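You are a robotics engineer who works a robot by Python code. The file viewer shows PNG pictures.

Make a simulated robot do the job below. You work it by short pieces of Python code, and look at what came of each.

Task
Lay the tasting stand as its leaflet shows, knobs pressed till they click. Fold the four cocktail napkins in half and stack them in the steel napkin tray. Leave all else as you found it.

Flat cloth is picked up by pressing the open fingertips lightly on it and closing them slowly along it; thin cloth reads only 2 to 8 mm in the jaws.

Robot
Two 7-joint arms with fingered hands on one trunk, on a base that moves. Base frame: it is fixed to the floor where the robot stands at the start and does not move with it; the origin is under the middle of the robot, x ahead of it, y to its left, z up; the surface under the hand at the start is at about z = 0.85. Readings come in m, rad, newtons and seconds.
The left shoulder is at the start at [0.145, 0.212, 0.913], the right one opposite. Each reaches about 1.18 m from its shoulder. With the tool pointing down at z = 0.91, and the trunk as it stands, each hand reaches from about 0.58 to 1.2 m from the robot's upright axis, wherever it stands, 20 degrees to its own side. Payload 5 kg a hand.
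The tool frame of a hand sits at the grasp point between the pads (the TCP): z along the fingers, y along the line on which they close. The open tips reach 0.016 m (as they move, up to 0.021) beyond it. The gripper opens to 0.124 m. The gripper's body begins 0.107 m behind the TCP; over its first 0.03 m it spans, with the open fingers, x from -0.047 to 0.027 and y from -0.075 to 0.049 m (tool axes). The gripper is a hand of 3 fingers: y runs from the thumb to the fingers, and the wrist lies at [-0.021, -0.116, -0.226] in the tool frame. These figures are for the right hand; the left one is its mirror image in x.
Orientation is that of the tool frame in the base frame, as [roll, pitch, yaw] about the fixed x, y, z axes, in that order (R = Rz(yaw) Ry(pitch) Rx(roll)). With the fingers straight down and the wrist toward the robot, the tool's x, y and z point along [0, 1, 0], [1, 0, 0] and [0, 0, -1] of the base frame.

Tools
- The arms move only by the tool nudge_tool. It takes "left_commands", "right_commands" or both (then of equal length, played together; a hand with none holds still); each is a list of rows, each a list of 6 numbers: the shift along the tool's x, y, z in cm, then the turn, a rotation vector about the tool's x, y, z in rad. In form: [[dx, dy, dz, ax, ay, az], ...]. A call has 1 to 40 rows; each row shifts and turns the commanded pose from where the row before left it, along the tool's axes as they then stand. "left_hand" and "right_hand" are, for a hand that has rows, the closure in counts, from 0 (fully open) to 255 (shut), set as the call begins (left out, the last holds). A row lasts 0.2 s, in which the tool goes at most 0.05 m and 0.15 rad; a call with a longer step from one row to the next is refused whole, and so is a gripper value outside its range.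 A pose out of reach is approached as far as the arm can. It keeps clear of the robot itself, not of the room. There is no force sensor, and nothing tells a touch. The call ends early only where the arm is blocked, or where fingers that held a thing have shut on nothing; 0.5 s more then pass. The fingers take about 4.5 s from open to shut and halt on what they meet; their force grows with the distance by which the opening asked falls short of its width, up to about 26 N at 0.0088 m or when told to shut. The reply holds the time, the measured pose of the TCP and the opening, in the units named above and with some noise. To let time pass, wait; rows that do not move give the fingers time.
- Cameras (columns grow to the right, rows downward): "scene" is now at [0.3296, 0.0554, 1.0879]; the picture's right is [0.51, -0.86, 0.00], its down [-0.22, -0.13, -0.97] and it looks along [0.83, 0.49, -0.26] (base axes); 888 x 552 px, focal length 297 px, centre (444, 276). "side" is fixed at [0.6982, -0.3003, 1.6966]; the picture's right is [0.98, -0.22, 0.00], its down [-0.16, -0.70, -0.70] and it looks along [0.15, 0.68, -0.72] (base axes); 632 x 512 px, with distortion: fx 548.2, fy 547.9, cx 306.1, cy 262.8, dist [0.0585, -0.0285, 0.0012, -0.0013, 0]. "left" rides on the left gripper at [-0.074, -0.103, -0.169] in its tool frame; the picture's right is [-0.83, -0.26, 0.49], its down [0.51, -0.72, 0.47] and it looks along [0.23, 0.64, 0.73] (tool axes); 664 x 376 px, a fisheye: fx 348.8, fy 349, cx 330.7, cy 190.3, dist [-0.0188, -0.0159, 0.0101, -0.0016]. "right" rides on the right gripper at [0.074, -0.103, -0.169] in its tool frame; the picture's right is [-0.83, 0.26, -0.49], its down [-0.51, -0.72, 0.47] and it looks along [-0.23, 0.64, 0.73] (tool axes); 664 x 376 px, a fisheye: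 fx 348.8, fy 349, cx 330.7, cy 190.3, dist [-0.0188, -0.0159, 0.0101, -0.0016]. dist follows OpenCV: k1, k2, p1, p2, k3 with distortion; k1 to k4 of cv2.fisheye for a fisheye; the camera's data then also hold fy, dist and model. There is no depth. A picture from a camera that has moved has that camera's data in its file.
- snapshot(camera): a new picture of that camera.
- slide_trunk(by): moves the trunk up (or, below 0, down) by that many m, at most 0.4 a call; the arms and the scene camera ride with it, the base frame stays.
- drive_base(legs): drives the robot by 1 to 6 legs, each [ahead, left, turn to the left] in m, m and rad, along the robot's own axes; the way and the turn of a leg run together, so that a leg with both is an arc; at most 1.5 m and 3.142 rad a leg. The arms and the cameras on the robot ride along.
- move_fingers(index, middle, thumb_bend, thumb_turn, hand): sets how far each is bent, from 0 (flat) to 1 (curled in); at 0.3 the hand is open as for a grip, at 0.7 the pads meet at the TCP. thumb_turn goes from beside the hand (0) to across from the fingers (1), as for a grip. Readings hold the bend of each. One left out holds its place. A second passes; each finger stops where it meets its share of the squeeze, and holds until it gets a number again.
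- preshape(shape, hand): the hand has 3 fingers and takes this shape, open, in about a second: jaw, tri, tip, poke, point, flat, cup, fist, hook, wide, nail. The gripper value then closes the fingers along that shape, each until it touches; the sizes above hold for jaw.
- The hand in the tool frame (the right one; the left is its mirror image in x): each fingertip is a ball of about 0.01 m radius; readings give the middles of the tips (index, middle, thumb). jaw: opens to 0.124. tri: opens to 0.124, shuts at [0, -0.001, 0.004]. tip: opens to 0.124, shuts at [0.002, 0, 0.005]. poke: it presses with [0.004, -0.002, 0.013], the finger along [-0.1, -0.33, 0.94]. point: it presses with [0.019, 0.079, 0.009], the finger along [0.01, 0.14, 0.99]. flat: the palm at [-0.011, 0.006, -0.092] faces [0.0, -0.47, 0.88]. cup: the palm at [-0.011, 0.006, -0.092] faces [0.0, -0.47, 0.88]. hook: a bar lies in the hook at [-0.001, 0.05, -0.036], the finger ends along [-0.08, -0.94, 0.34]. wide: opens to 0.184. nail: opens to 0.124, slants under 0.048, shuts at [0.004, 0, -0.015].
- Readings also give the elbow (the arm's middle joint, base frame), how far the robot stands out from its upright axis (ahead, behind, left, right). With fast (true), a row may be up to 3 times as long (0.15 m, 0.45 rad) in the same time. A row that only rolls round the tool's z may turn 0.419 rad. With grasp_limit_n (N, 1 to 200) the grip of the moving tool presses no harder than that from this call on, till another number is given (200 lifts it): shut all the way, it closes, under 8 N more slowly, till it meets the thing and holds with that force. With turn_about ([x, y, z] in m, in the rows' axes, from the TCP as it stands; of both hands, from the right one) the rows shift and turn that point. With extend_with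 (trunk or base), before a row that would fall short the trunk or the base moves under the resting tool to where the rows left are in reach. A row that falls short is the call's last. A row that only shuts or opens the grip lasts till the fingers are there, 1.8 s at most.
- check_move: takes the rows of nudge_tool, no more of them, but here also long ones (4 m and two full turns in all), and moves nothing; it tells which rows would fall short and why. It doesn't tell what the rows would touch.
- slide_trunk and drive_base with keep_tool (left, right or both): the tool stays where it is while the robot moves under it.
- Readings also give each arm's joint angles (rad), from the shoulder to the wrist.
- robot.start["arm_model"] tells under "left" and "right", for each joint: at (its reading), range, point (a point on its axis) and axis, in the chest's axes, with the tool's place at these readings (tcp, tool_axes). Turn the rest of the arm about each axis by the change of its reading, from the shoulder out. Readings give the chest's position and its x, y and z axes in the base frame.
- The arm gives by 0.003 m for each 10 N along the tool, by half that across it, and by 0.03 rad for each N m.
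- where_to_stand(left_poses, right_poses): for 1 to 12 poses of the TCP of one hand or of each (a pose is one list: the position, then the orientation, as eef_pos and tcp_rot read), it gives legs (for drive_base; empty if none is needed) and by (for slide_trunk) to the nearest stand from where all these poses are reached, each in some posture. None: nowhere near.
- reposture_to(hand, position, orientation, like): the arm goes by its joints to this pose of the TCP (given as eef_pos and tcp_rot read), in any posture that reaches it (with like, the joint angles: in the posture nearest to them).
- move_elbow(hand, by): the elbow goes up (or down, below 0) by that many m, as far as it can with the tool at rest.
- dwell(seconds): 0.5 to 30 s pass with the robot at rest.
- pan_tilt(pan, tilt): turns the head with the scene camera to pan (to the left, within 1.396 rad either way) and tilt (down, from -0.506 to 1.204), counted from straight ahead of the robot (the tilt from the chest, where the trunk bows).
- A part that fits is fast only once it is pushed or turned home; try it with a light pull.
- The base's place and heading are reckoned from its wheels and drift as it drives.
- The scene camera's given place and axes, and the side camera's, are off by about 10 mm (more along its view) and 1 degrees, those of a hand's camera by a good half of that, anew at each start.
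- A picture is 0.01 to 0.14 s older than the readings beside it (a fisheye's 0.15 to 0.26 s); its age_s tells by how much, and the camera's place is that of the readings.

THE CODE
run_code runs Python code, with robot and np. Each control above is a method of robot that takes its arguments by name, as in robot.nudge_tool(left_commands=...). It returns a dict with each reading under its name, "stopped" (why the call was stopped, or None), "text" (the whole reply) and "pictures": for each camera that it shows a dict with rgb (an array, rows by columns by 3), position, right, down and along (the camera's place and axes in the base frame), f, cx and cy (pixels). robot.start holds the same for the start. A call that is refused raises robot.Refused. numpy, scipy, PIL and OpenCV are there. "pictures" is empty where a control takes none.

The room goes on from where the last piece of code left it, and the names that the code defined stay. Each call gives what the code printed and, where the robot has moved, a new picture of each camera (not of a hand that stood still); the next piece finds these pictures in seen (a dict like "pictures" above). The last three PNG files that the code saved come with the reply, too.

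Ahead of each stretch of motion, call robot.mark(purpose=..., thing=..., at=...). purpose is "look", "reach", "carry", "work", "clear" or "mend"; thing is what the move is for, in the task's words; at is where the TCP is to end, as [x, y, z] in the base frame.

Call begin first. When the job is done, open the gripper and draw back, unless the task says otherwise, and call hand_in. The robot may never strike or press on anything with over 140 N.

Request:
begin()

```text
The code runs in /workdir/runs/start0.
t: 0.0
left_eef_pos: [0.445, 0.5189, 0.9905]
left_tcp_rot: [3.138, 0.0, 1.568]
left_finger_gap: 0.1236
left_shape: jaw
left_bend: [0.3, 0.3, 0.3, 0.97]
left_fingertips: [[-0.0093, 0.0712, 0.0038], [0.0163, 0.072, 0.0045], [0.0003, -0.0721, 0.0016]]
left_joint angles: [-0.494, 1.306, 2.178, 2.197, 1.805, -1.728, 0.405]
left_elbow: [0.046, 0.681, 0.9041]
right_eef_pos: [0.5946, 0.0884, 1.0199]
right_tcp_rot: [3.138, 0.0, 1.574]
right_finger_gap: 0.1236
right_shape: jaw
right_bend: [0.3, 0.3, 0.3, 0.97]
right_fingertips: [[0.009, 0.0711, 0.0044], [-0.0159, 0.0721, 0.0052], [-0.0001, -0.0719, 0.0017]]
right_joint angles: [2.84, 0.38, -1.258, 2.032, 1.546, -1.859, 1.621]
right_elbow: [0.5441, -0.3579, 1.1371]
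trunk travel left (down, up): [-0.113, 0.45]
robot x, y, heading: [0.0046, -0.0016, 0.001]
stands out: [0.69, 0.3, 0.76, 0.44]
chest position: [0.1311, 0.0001, 0.9268]
chest axes: [[0.7105, -0.0001, -0.7037], [0.0001, 1.0, 0.0], [0.7037, -0.0001, 0.7105]]
head pan, tilt: [0.538, 0.262]
at 0 s; pictures: scene, right, left, side
```

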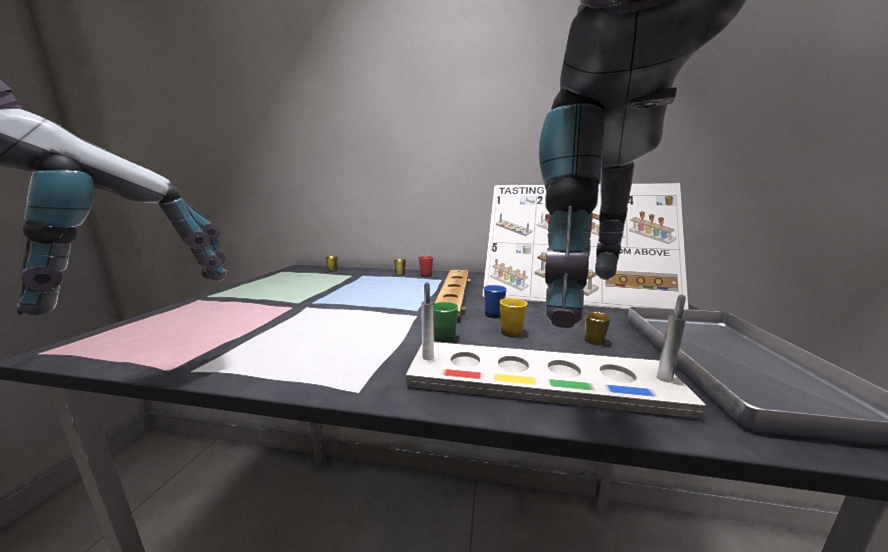

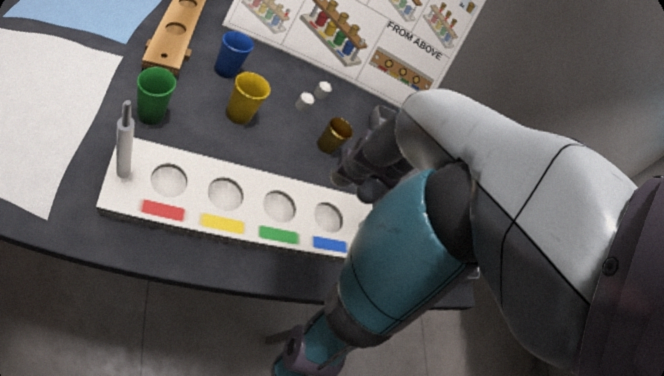

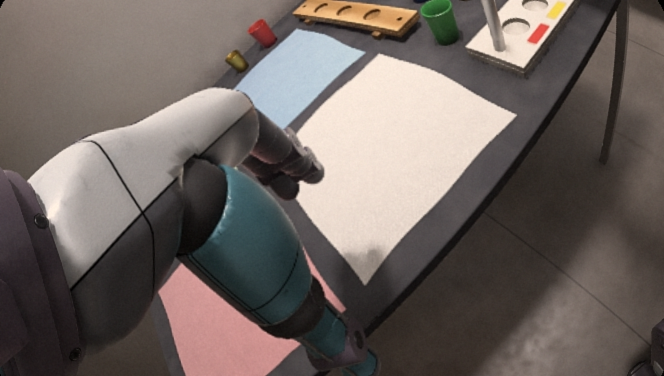

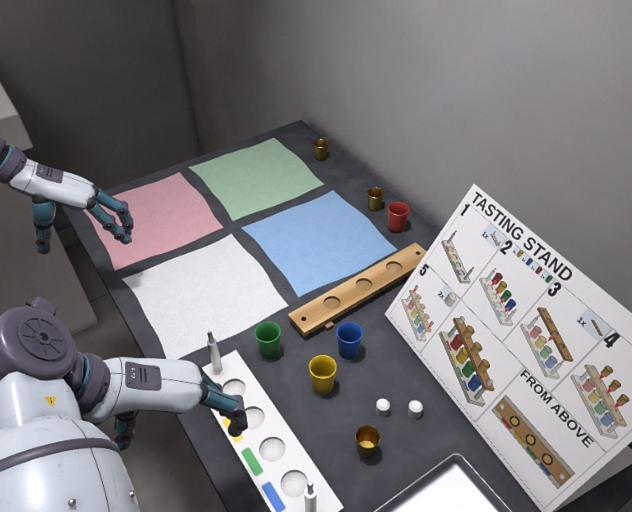

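```python
import numpy as np, cv2
from PIL import Image
S=robot.start
print(S.keys())
for k,p in S['pictures'].items():
    print(k,{a:(b if a!='rgb' else b.shape) for a,b in p.items()})
print(S['arm_model'])
def crop(p,box,s,name):
    im=Image.fromarray(p['rgb']).crop(box)
    im=im.resize((int(im.width*s),int(im.height*s)),Image.LANCZOS); im.save(name)
P=S['pictures']
crop(P['side'],(380,170,632,512),4,'a.png')
crop(P['scene'],(470,170,700,320),6,'b.png')
crop(P['right'],(200,0,500,130),5,'c.png')
```

```text
dict_keys(['stopped', 'text', 't', 'left_eef_pos', 'left_tcp_rot', 'left_finger_gap', 'left_shape', 'left_bend', 'left_fingertips', 'left_joint angles', 'left_elbow', 'right_eef_pos', 'right_tcp_rot', 'right_finger_gap', 'right_shape', 'right_bend', 'right_fingertips', 'right_joint angles', 'right_elbow', 'trunk travel left (down, up)', 'robot x, y, heading', 'stands out', 'chest position', 'chest axes', 'head pan, tilt', 'pictures', 'arm_model'])
scene {'position': array([0.3296, 0.0554, 1.0879]), 'right': array([ 0.5122, -0.8589,  0.    ]), 'down': array([-0.2226, -0.1328, -0.9658]), 'along': array([ 0.8295,  0.4947, -0.2592]), 'f': 297.0, 'cx': 444.0, 'cy': 276.0, 'age_s': 0.131, 'rgb': (552, 888, 3)}
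right {'position': array([0.4914, 0.1617, 1.1886]), 'right': array([ 0.2624, -0.8293,  0.4934]), 'down': array([-0.7188, -0.5091, -0.4735]), 'along': array([ 0.6439, -0.2304, -0.7297]), 'f': 348.8, 'cx': 330.7, 'cy': 190.3, 'fy': 349.0, 'dist': array([-0.0188, -0.0159,  0.0101, -0.0016]), 'model': 'fisheye', 'age_s': 0.181, 'rgb': (376, 664, 3)}
left {'position': array([0.3406, 0.4459, 1.1588]), 'right': array([-0.2642, -0.8292, -0.4926]), 'down': array([-0.7174,  0.5102, -0.4742]), 'along': array([ 0.6446,  0.2281, -0.7298]), 'f': 348.8, 'cx': 330.7, 'cy': 190.3, 'fy': 349.0, 'dist': array([-0.0188, -0.0159,  0.0101, -0.0016]), 'model': 'fisheye', 'age_s': 0.189, 'rgb': (376, 664, 3)}
side {'position': array([ 0.6982, -0.3003,  1.6966]), 'right': array([ 0.9761, -0.2172,  0.    ]), 'down': array([-0.156 , -0.7013, -0.6956]), 'along': array([ 0.1511,  0.679 , -0.7184]), 'f': 548.2, 'cx': 306.1, 'cy': 262.8, 'fy': 547.9, 'dist': array([ 0.0585, -0.0285,  0.0012, -0.0013,  0.    ]), 'model': 'radial', 'age_s': 0.125, 'rgb': (512, 632, 3)}
{'left': {'at': [-0.49463, 1.30498, 2.17765, 2.19824, 1.80415, -1.72805, 0.40492], 'range': [[-1.15192, 2.96706], [-0.40143, 2.56563], [-2.56563, 2.56563], [0.03491, 2.51327], [-2.86234, 2.86234], [-2.00713, 2.00713], [-3.00197, 3.00197]], 'point': [[0.02, 0.1279, 0.0], [0.02, 0.2117, 0.0], [0.0021, 0.3502, -0.0332], [-0.0442, 0.6811, -0.0758], [-0.0545, 0.6583, 0.0678], [-0.063, 0.5407, 0.344], [-0.0086, 0.5406, 0.3362]], 'axis': [[0.0, -1.0, 0.0], [0.8802, 0.0, -0.4747], [0.1247, -0.9649, 0.2312], [0.9842, 0.1498, 0.0943], [0.0285, 0.3917, -0.9196], [-0.0577, -0.9178, -0.3928], [-0.9901, 0.0021, 0.1405]], 'slides': [False, False, False, False, False, False, False], 'tcp': [0.1781, 0.519, 0.266], 'tool_axes': [[0.0025, 1.0, 0.003], [0.7081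, -0.0039, 0.7061], [0.7061, 0.0004, -0.7081]]}, 'right': {'at': [2.8393, 0.38118, -1.25786, 2.03244, 1.54636, -1.85965, 1.62159], 'range': [[-1.15192, 2.96706], [-0.40143, 2.56563], [-2.56563, 2.56563], [0.03491, 2.51327], [-2.86234, 2.86234], [-2.00713, 2.00713], [-3.00197, 3.00197]], 'point': [[0.02, -0.128, 0.0], [0.02, -0.2117, 0.0], [0.0597, -0.2651, 0.1272], [0.1455, -0.358, 0.4394], [0.1101, -0.2207, 0.4733], [0.0224, 0.0665, 0.4703], [0.0769, 0.0667, 0.4625]], 'axis': [[0.0, -1.0, 0.0], [0.9546, 0.0, -0.2978], [0.2764, -0.372, 0.8861], [-0.9424, -0.2857, 0.174], [-0.2918, 0.9564, -0.0101], [0.1405, 0.0533, 0.9887], [0.99, 0.0028, -0.1408]], 'slides': [False, False, False, False, False, False, False], 'tcp': [0.2636, 0.0885, 0.3922], 'tool_axes': [[-0.0032, 1.0, -0.0021], [0.7083, 0.0037, 0.7059], [0.7059, 0.0008, -0.7083]]}}
at 0 s; pictures: a.png, b.png, c.png
```

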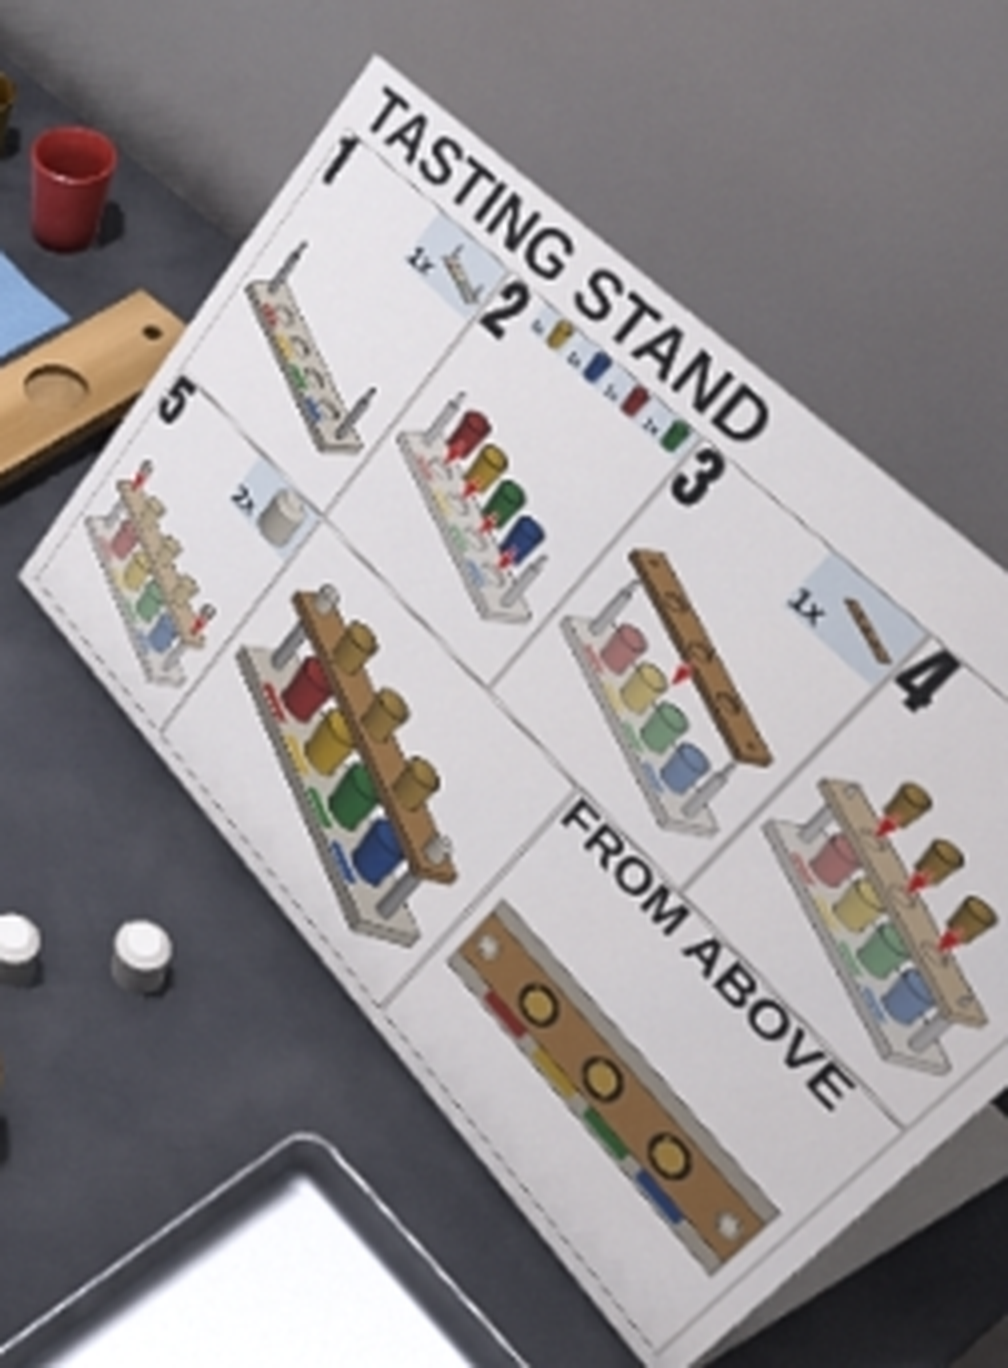

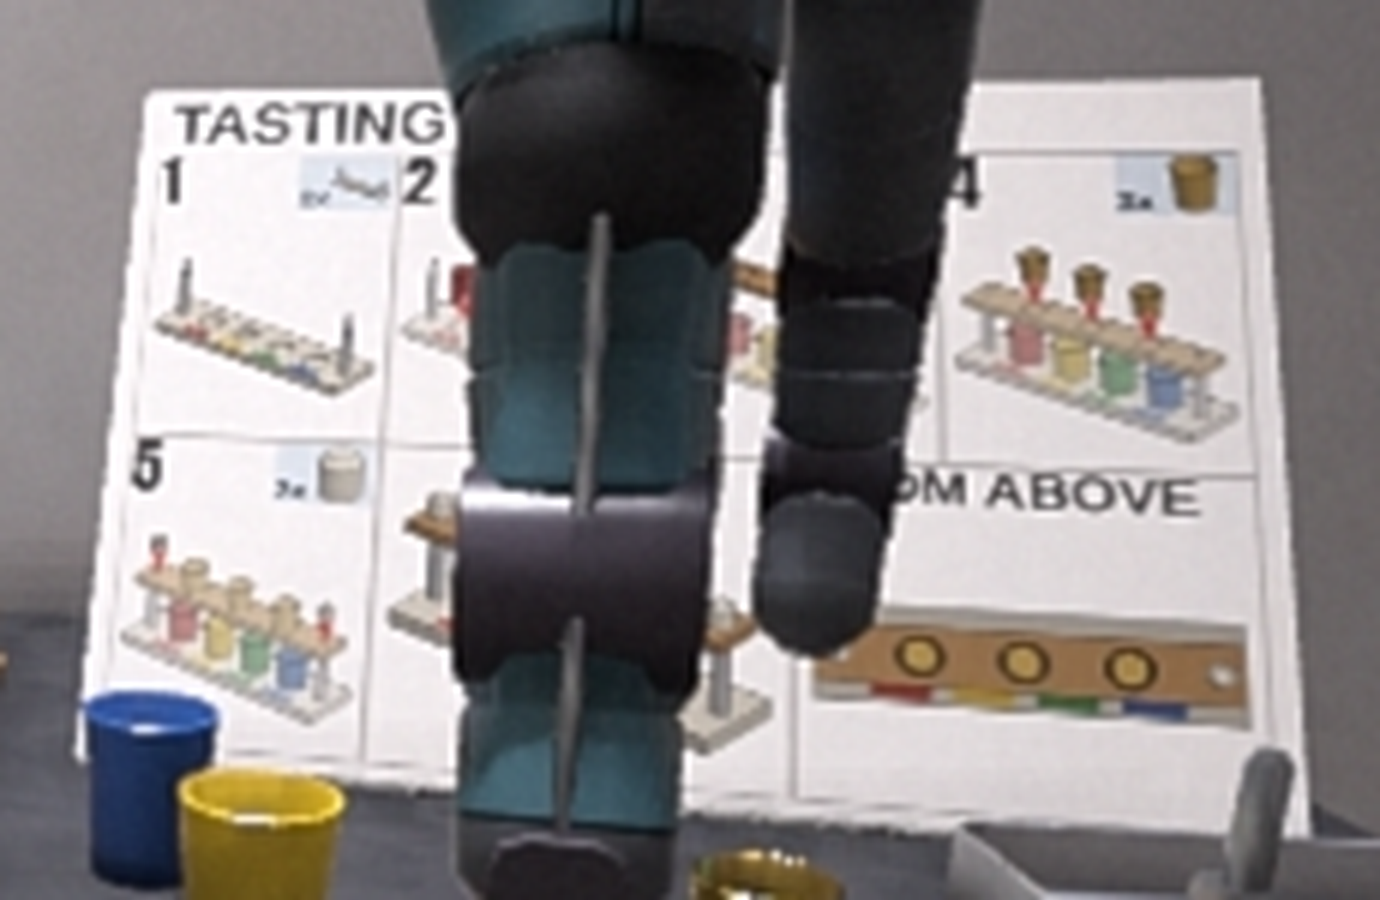

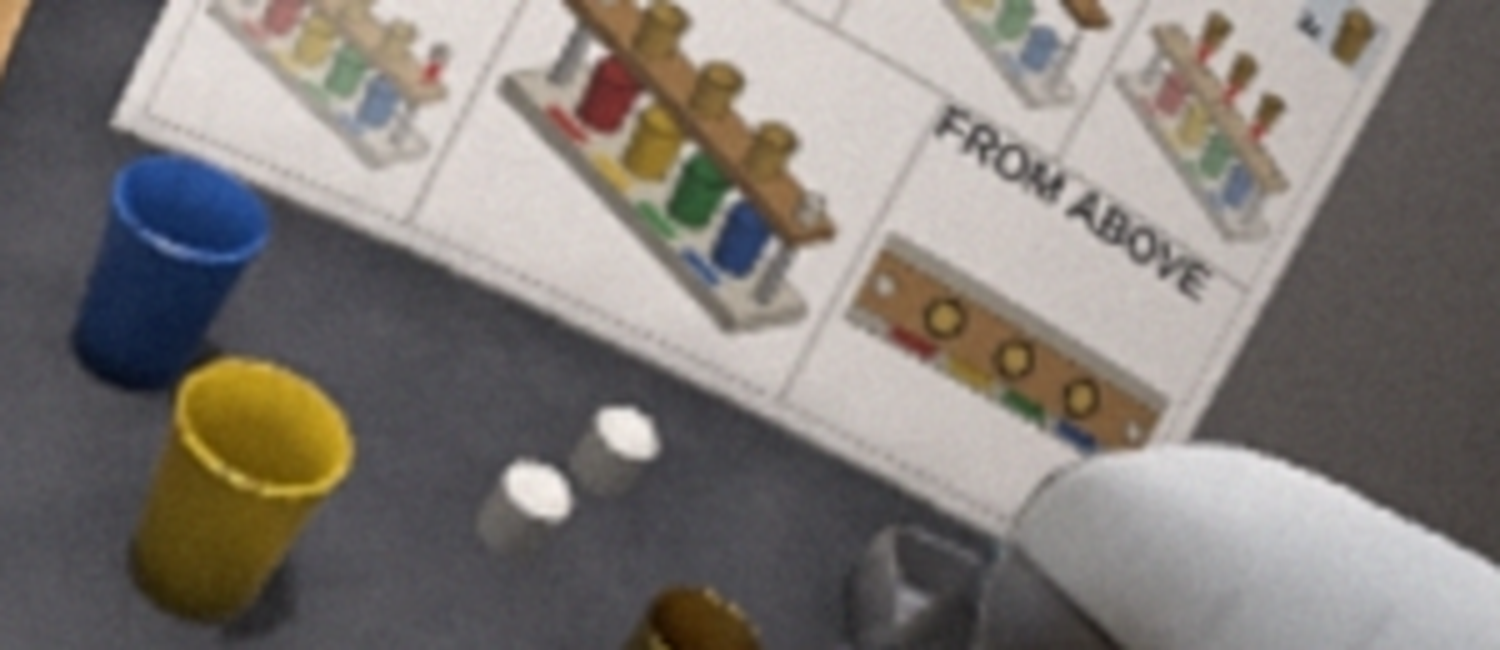

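```python
from scipy.spatial.transform import Rotation as Rot
from PIL import ImageDraw
def camR(p): return np.stack([p['right'],p['down'],p['along']],1).astype(float)
def KD(p):
    return np.array([[p['f'],0,p['cx']],[0,p.get('fy',p['f']),p['cy']],[0,0,1.]]), (np.array(p['dist'],float) if 'dist' in p else None)
def rays_c(p,uv):
    uv=np.array(uv,float).reshape(-1,1,2); K,D=KD(p)
    if p.get('model')=='fisheye':
        xd=(uv[:,0,0]-K[0,2])/K[0,0]; yd=(uv[:,0,1]-K[1,2])/K[1,1]
        td=np.hypot(xd,yd); th=td.copy()
        for _ in range(12):
            f=th*(1+D[0]*th**2+D[1]*th**4+D[2]*th**6+D[3]*th**8)-td
            df=1+3*D[0]*th**2+5*D[1]*th**4+7*D[2]*th**6+9*D[3]*th**8
            th=th-f/df
        s=np.sin(th)/np.maximum(td,1e-9)
        return np.stack([xd*s,yd*s,np.cos(th)],1)
    n=cv2.undistortPoints(uv,K,D).reshape(-1,2)
    r=np.c_[n,np.ones(len(n))]
    return r/np.linalg.norm(r,axis=1,keepdims=True)
def rays(p,uv): return rays_c(p,uv)@camR(p).T
def onz(p,uv,z):
    r=rays(p,uv); o=np.array(p['position'],float)
    t=(z-o[2])/r[:,2]; return o+r*t[:,None]
def proj(p,X):
    X=np.array(X,float).reshape(-1,3); c=(X-p['position'])@camR(p); K,D=KD(p)
    if p.get('model')=='fisheye':
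        r=np.hypot(c[:,0],c[:,1]); th=np.arctan2(r,c[:,2])
        td=th*(1+D[0]*th**2+D[1]*th**4+D[2]*th**6+D[3]*th**8)
        s=td/np.maximum(r,1e-12)
        return np.stack([c[:,0]*s*K[0,0]+K[0,2],c[:,1]*s*K[1,1]+K[1,2]],1)
    x=c[:,0]/c[:,2]; y=c[:,1]/c[:,2]
    if D is not None:
        r2=x*x+y*y; k=1+D[0]*r2+D[1]*r2*r2+D[4]*r2**3
        x,y=x*k+2*D[2]*x*y+D[3]*(r2+2*x*x), y*k+D[2]*(r2+2*y*y)+2*D[3]*x*y
    return np.stack([x*K[0,0]+K[0,2],y*K[1,1]+K[1,2]],1)
def tri(obs):
    A=np.zeros((3,3)); b=np.zeros(3)
    for p,uv in obs:
        r=rays(p,[uv])[0]; M=np.eye(3)-np.outer(r,r); A+=M; b+=M@p['position']
    X=np.linalg.solve(A,b)
    return X,[np.round(proj(p,X)[0]-uv,1) for p,uv in obs]
def zoom(p,box,s,name,pts=None,lines=None,step=20,gain=1.0,gamma=1.0):
    rgb=p['rgb']
    if gain!=1 or gamma!=1: rgb=(np.clip((rgb/255.)**gamma*gain,0,1)*255).astype(np.uint8)
    im=Image.fromarray(rgb).crop(box)
    im=im.resize((int(im.width*s),int(im.height*s)),Image.BICUBIC)
    d=ImageDraw.Draw(im)
    T=lambda u,v:((u+0.5-box[0])*s,(v+0.5-box[1])*s)
    for u in range((box[0]//step+1)*step,box[2],step):
        x,_=T(u,0); d.line([(x,0),(x,8)],fill=(255,255,0)); d.text((x+2,8),str(u),fill=(255,255,0))
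    for v in range((box[1]//step+1)*step,box[3],step):
        _,y=T(0,v); d.line([(0,y),(8,y)],fill=(255,255,0)); d.text((10,y-5),str(v),fill=(255,255,0))
    if pts is not None:
        for u,v in pts:
            x,y=T(u,v); d.line([(x-4,y),(x+4,y)],fill=(255,0,255)); d.line([(x,y-4),(x,y+4)],fill=(255,0,255))
    if lines is not None:
        for L in lines: d.line([T(u,v) for u,v in L],fill=(0,255,255))
    im.save(name); return im
np.set_printoptions(precision=4,suppress=True,linewidth=160)
zoom(P['side'],(180,290,450,512),5,'a.png')
zoom(P['scene'],(400,240,720,430),4.5,'b.png')
zoom(P['right'],(80,0,400,270),4,'c.png')
```

```text
at 0 s; pictures: a.png, b.png, c.png
```

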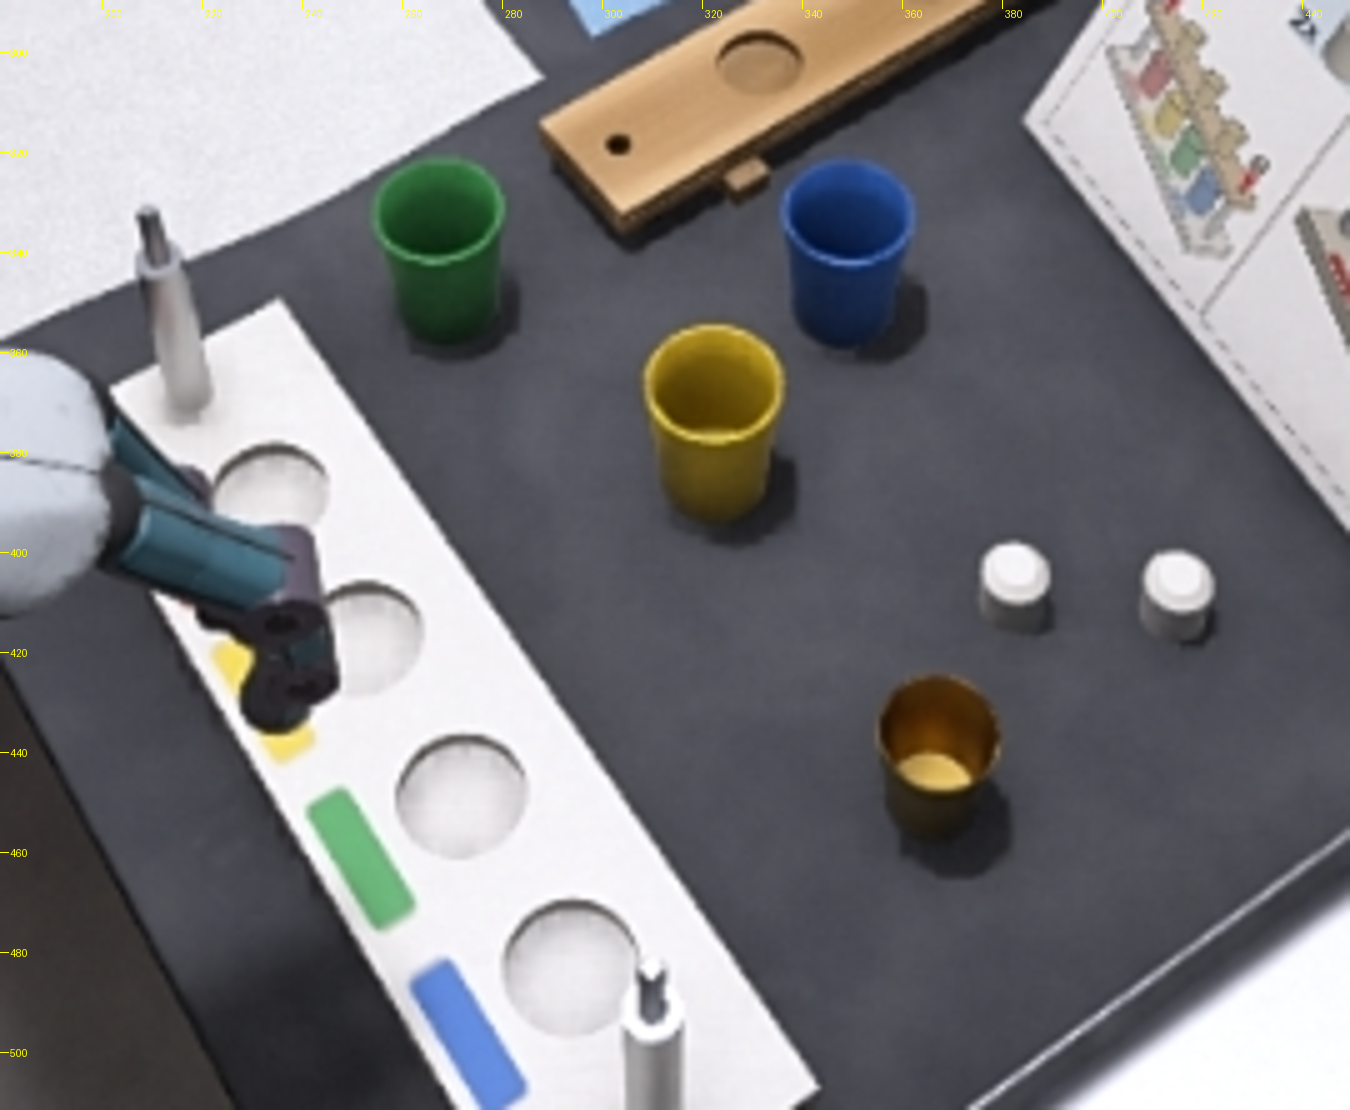

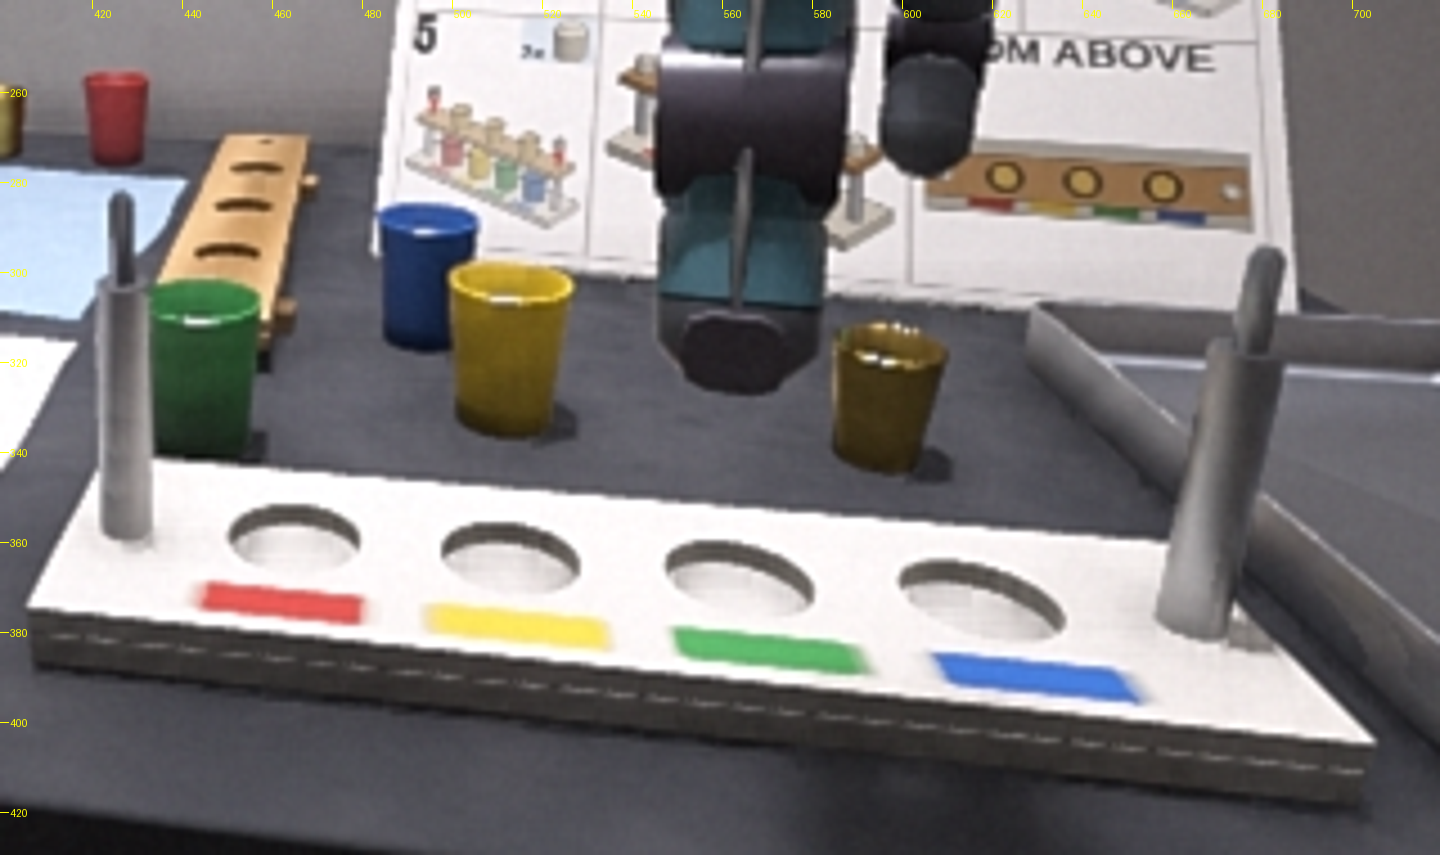

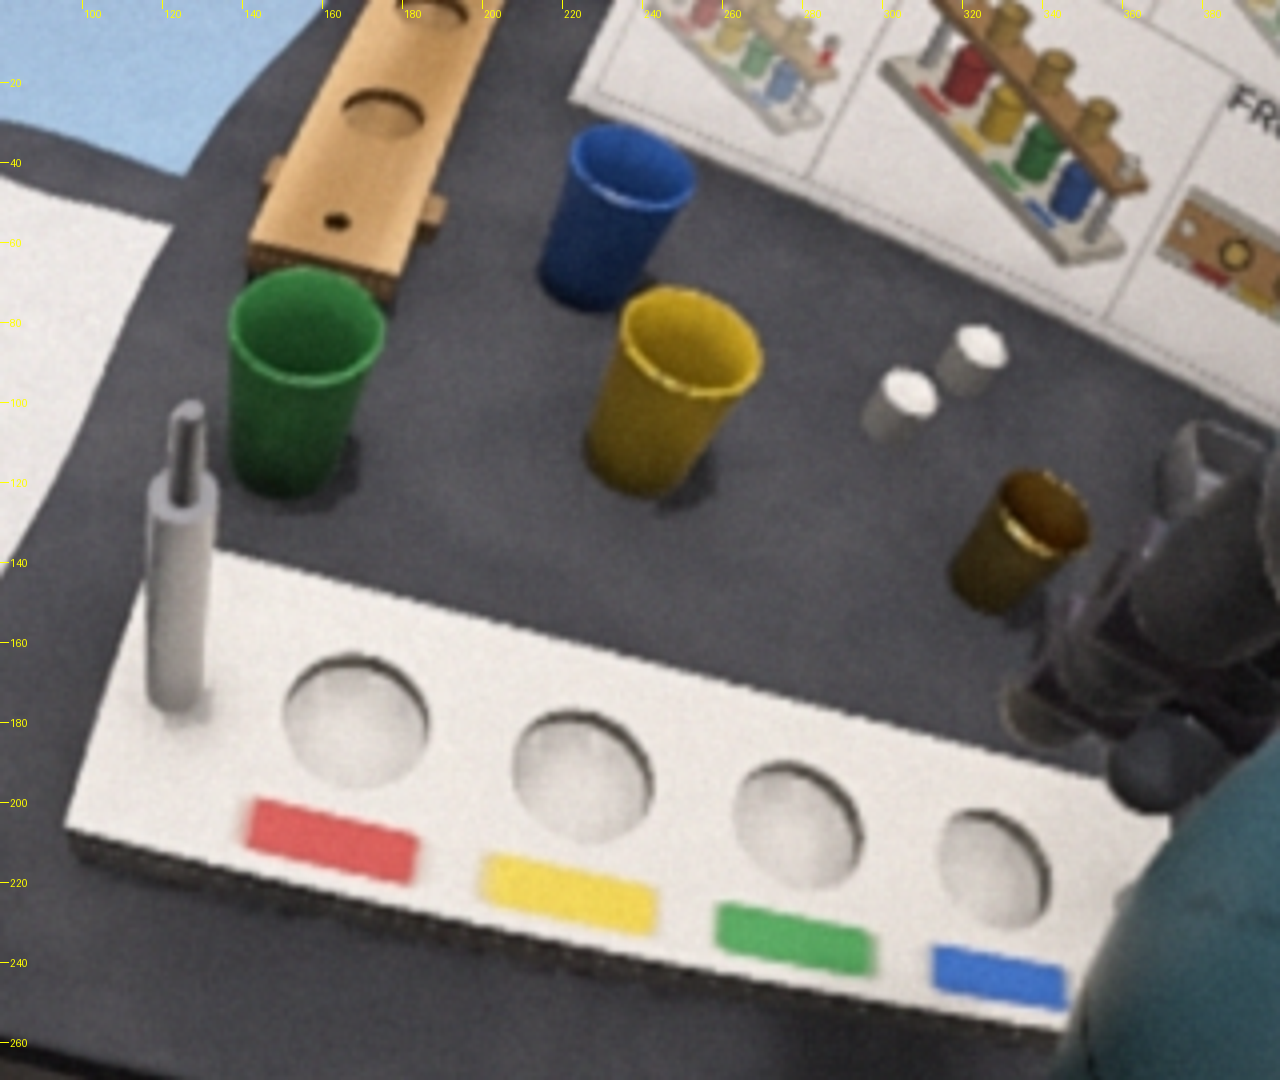

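```python
zoom(P['side'],(80,110,440,370),4,'a.png')
zoom(P['scene'],(20,240,480,410),3.4,'b.png')
zoom(P['left'],(200,0,600,300),3.8,'c.png')
```

```text
at 0 s; pictures: a.png, b.png, c.png
```

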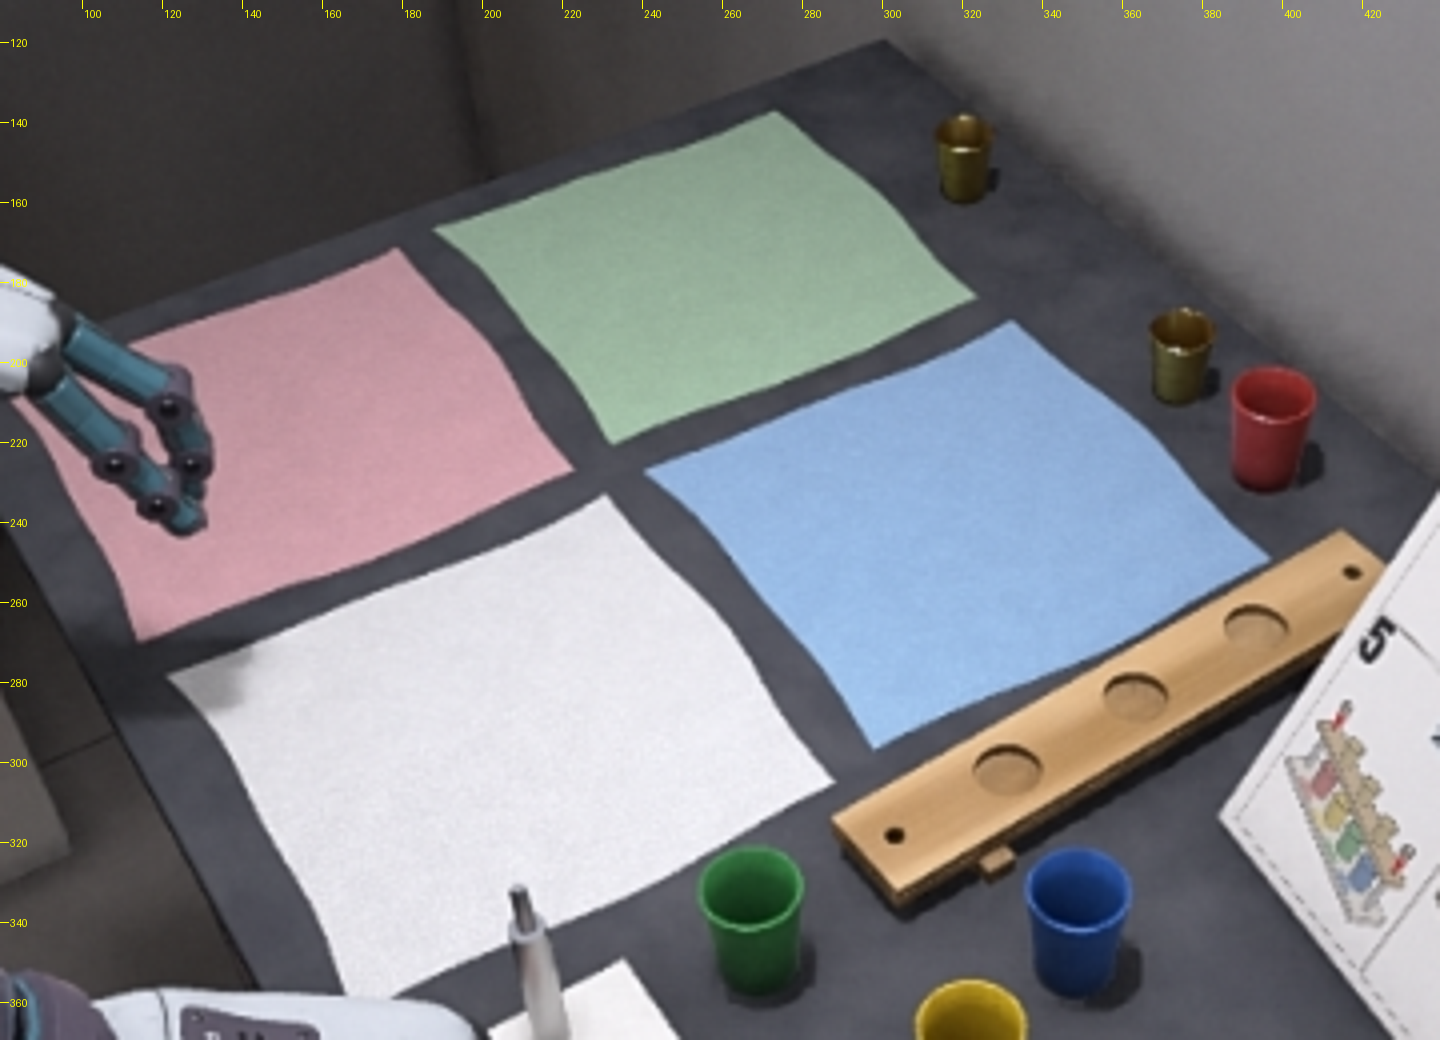

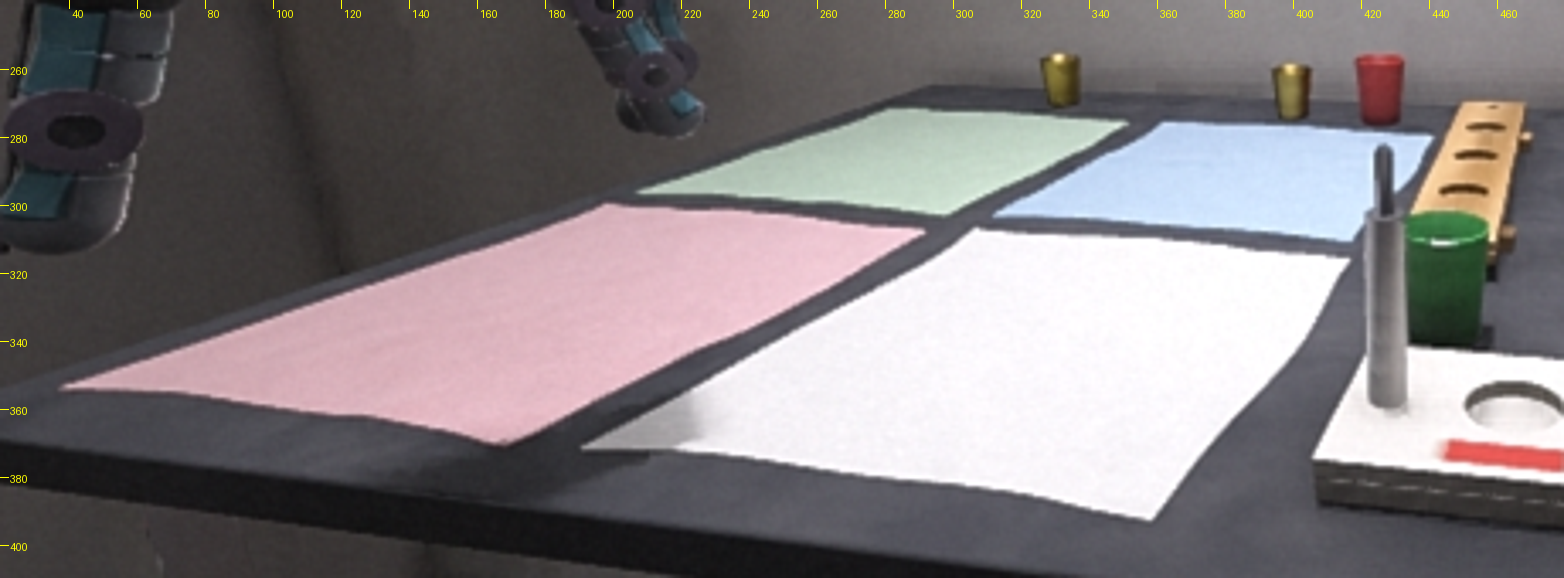

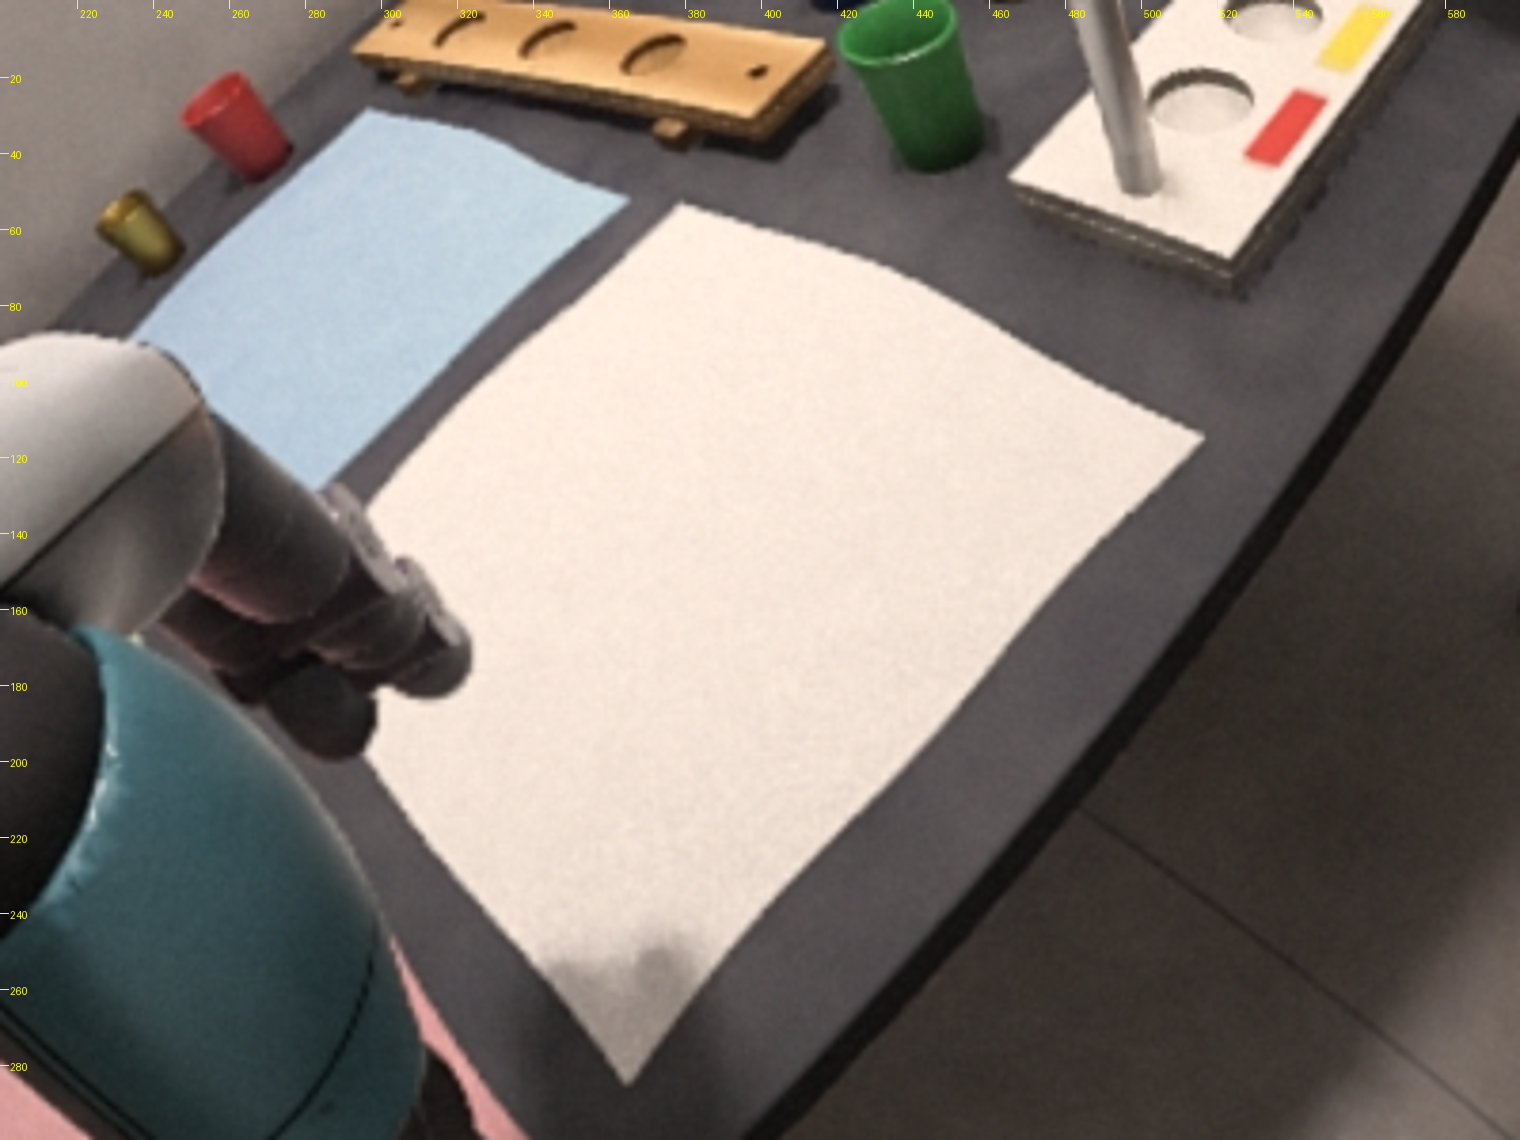

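```python
from scipy.optimize import least_squares
def Z(box,s,d): return {k:(v[0]/s+box[0]-0.5,v[1]/s+box[1]-0.5) for k,v in d.items()}
OBS=[]  # (cam, picture, name, uv, sigma)
def add(cam,p,box,s,d,sig=0.7):
    for k,uv in Z(box,s,d).items(): OBS.append((cam,p,k,np.array(uv),sig))
add('side',P['side'],(180,290),5,dict(pLt=(148,212),pLs=(158,257),bFL=(278,298),bNL=(110,386),bFR=(820,1087),k3=(461,796),k4=(571,967),pRt=(651,965),pRs=(653,1012),
  green=(439,211),yellow=(714,383),blue=(848,211),br1=(939,735),kn1=(1015,567),kn2=(1178,577),shN=(618,145),scNL=(540,124),scNR=(621,217),s1=(759,63),wFR=(545,76),blNR=(592,38),leaf=(1023,120),lg=(361,859),lb=(468,1037)))
add('scene',P['scene'],(400,240),4.5,dict(pLt=(121,197),pLs=(123,284),bNL=(27,606),bNR=(1376,743),k1=(295,539),k2=(510,558),k3=(740,579),k4=(982,601),pRt=(1267,255),pRs=(1246,347),
  green=(203,300),yellow=(512,282),blue=(429,218),br1=(890,345),red=(116,77),shF=(265,142),s3=(256,168),s2=(243,206),s1=(227,252),lr=(281,603),ly=(517,626),lg=(768,650),lb=(1038,678)))
add('right',P['right'],(80,0),4,dict(pLt=(189,410),pLs=(183,495),bNL=(65,826),k1=(356,720),k2=(583,776),k3=(798,825),k4=(994,869),green=(307,326),yellow=(691,341),blue=(632,167),br1=(1045,513),kn1=(910,390),kn2=(982,346),
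  shN=(337,221),scNL=(250,240),scNR=(399,276),s1=(384,114),wFR=(173,227),blNR=(184,176),leaf=(569,99),lr=(331,841),ly=(570,894),lg=(795,939),lb=(1000,978)))
add('side',P['side'],(80,110),4,dict(gNL=(433,229),gFL=(776,110),gFR=(978,297),gNR=(612,444),pkFL=(398,247),pkFR=(575,470),pkNR=(137,642),blNL=(644,470),blFL=(1012,320),blFR=(1271,559),wNL=(166,677),wFL=(606,493),
  br3=(963,131),br2=(1182,328),red=(1273,391),shF=(1352,572),s2=(1135,697),s3=(1256,628),scFL=(1341,529),tFL=(884,39)))
add('scene',P['scene'],(20,240),3.4,dict(pkNL=(58,388),pkFL=(605,203),pkFR=(927,231),pkNR=(507,445),wNL=(580,448),wFL=(975,227),wFR=(1350,258),wNR=(1152,520),gNL=(634,192),gFL=(889,108),gFR=(1131,122),gNR=(947,216),
  blNL=(990,215),blFL=(1163,122),blFR=(1433,135),br3=(1060,57),br2=(1292,67),tFL=(929,85)),1.0)
add('left',P['left'],(200,0),3.8,dict(wFR=(681,202),wNR=(1205,436),wNL=(627,1085),blFR=(367,108),blNR=(630,200),bFL=(1008,179),bNL=(1229,258),k1=(1201,101),lr=(1286,128),shN=(758,72),shF=(396,25),s1=(653,55),s2=(548,40),s3=(460,29),scFL=(352,49),scNL=(752,118),scNR=(826,42),red=(213,100),br2=(124,212)))
CAMS=['side','scene','left','right']
CORR={c:np.zeros(6) for c in CAMS}
def fix(p,c,corr=None):
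    x=CORR[c] if corr is None else corr
    R=camR(p); U,_,Vt=np.linalg.svd(R); R=U@Vt
    q=dict(p); q['position']=np.array(p['position'])+R@x[:3]
    R2=R@Rot.from_rotvec(x[3:]).as_matrix(); q['right'],q['down'],q['along']=R2.T
    return q
GROUPS={'table':['wFR','wFL','wNL','wNR','blNR','blNL','blFL','blFR','gNL','gFL','gFR','gNR','pkFL','pkFR','pkNR','pkNL','tFL'],
 'base':['bFL','bNL','bFR','bNR','k1','k2','k3','k4','lr','ly','lg','lb'],'shelf':['shN','shF','s1','s2','s3','scNL','scNR','scFL'],
 'cup':['green','yellow','blue','red'],'brass':['br1','br2','br3'],'knob':['kn1','kn2'],'pt':['pLt','pRt'],'ps':['pLs','pRs']}
def BA(OBS,GROUPS,show=True,zt=(0.851,0.004)):
    names=sorted({o[2] for o in OBS}); ix={n:i for i,n in enumerate(names)}
    X0=[]
    for n in names:
        ob=[(fix(o[1],o[0]),o[3]) for o in OBS if o[2]==n]
        X0.append(tri(ob)[0] if len(ob)>1 else onz(ob[0][0],[ob[0][1]],0.86)[0])
    G=list(GROUPS); g0=[np.mean([X0[ix[n]][2] for n in GROUPS[g] if n in ix]) for g in G]
    pics={}
    for j,o in enumerate(OBS): pics.setdefault(id(o[1]),[]).append(j)
    def res(x):
        C=x[:24].reshape(4,6); gz=x[24:24+len(G)]; X=x[24+len(G):].reshape(-1,3); r=np.zeros((len(OBS),2))
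        for js in pics.values():
            o=OBS[js[0]]; q=fix(o[1],o[0],C[CAMS.index(o[0])])
            r[js]=(proj(q,X[[ix[OBS[j][2]] for j in js]])-np.array([OBS[j][3] for j in js]))/np.array([OBS[j][4] for j in js])[:,None]
        out=[r.ravel()]
        for c,cc in zip(CAMS,C):
            s=0.6 if c in('left','right') else 1
            out.append(cc/(s*np.array([.006,.006,.01,.01,.01,.01])))
        for g,z in zip(G,gz): out.append(np.array([(X[ix[n],2]-z)/0.0007 for n in GROUPS[g] if n in ix]))
        out.append([(gz[0]-zt[0])/zt[1]])
        return np.concatenate(out)
    s=least_squares(res,np.r_[np.concatenate([CORR[c] for c in CAMS]),g0,np.ravel(X0)],loss='soft_l1',x_scale=0.01)
    x=s.x; r=res(x)[:2*len(OBS)].reshape(-1,2)
    PT={n:x[24+len(G):].reshape(-1,3)[ix[n]] for n in names}
    if show:
        print('rms',np.sqrt((r**2).mean()))
        for o,e in zip(OBS,r):
            if np.abs(e).max()>1.8: print('bad',o[0],o[2],e)
        print(dict(zip(G,np.round(x[24:24+len(G)],4))))
    return {c:x[6*i:6*i+6] for i,c in enumerate(CAMS)},PT
CORR,PT=BA(OBS,GROUPS)
for c in CAMS: print(c,CORR[c])
for n in PT: print(n,PT[n])
print(np.linalg.norm(PT['pLt']-PT['pRt']),np.linalg.norm(PT['shN']-PT['shF']))
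```

```text
rms 1.2356594489052701
bad side bNL [-16.7778   9.4459]
{'table': np.float64(0.8495), 'base': np.float64(0.8677), 'shelf': np.float64(0.8742), 'cup': np.float64(0.9059), 'brass': np.float64(0.8933), 'knob': np.float64(0.8698), 'pt': np.float64(0.9738), 'ps': np.float64(0.948)}
side [-0.0038 -0.0008  0.0065 -0.0022 -0.0079  0.0136]
scene [0.0004 0.0026 0.0178 0.0045 0.0086 0.0008]
left [-0.0014  0.0006 -0.0015 -0.0082 -0.0027 -0.0025]
right [ 0.0062  0.     -0.0011 -0.0047  0.008  -0.0043]
bFL [0.6863 0.3016 0.8678]
bFR [ 0.8036 -0.0084  0.8677]
bNL [0.6025 0.2698 0.8677]
bNR [ 0.7192 -0.0404  0.8677]
blFL [0.981  0.729  0.8495]
blFR [1.0656 0.4945 0.8496]
blNL [0.7424 0.6472 0.8495]
blNR [0.8262 0.4117 0.8495]
blue [0.8883 0.2637 0.9058]
br1 [0.864  0.0753 0.8932]
br2 [1.0588 0.6422 0.8934]
br3 [0.985  0.8687 0.8934]
gFL [0.8825 0.9886 0.8495]
gFR [0.9664 0.7555 0.8495]
gNL [0.6434 0.9072 0.8495]
gNR [0.7278 0.6731 0.8495]
green [0.747  0.298  0.9058]
k1 [0.6724 0.2221 0.8676]
k2 [0.6947 0.1619 0.8677]
k3 [0.7176 0.1017 0.8676]
k4 [0.7403 0.0415 0.8676]
kn1 [0.9109 0.136  0.8698]
kn2 [0.962  0.1203 0.8698]
lb [0.7068 0.0286 0.8678]
leaf [0.9793 0.3275 0.8539]
lg [0.6843 0.0894 0.8678]
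lr [0.639  0.2096 0.8677]
ly [0.6616 0.1494 0.8678]
pLs [0.6504 0.2686 0.9479]
pLt [0.651  0.2693 0.9738]
pRs [ 0.7551 -0.0071  0.9481]
pRt [ 0.7548 -0.0067  0.9738]
pkFL [0.6206 0.8931 0.8496]
pkFR [0.7038 0.6567 0.8494]
pkNL [0.3825 0.8069 0.8495]
pkNR [0.4654 0.5751 0.8496]
red [1.0849 0.5636 0.906 ]
s1 [0.8826 0.363  0.8742]
s2 [0.9562 0.3941 0.8742]
s3 [1.0303 0.4252 0.8742]
scFL [1.0982 0.4828 0.8744]
scNL [0.7935 0.3539 0.8739]
scNR [0.8147 0.3047 0.874 ]
shF [1.0924 0.4523 0.8741]
shN [0.8209 0.3368 0.8742]
tFL [0.9729 1.0592 0.8494]
wFL [0.7195 0.6325 0.8496]
wFR [0.8031 0.3958 0.8495]
wNL [0.4796 0.5468 0.8495]
wNR [0.5638 0.3131 0.8496]
yellow [0.8251 0.2056 0.9059]
0.2948307444447316 0.2950429305960846
at 0 s; pictures: none, as the robot has not moved
```

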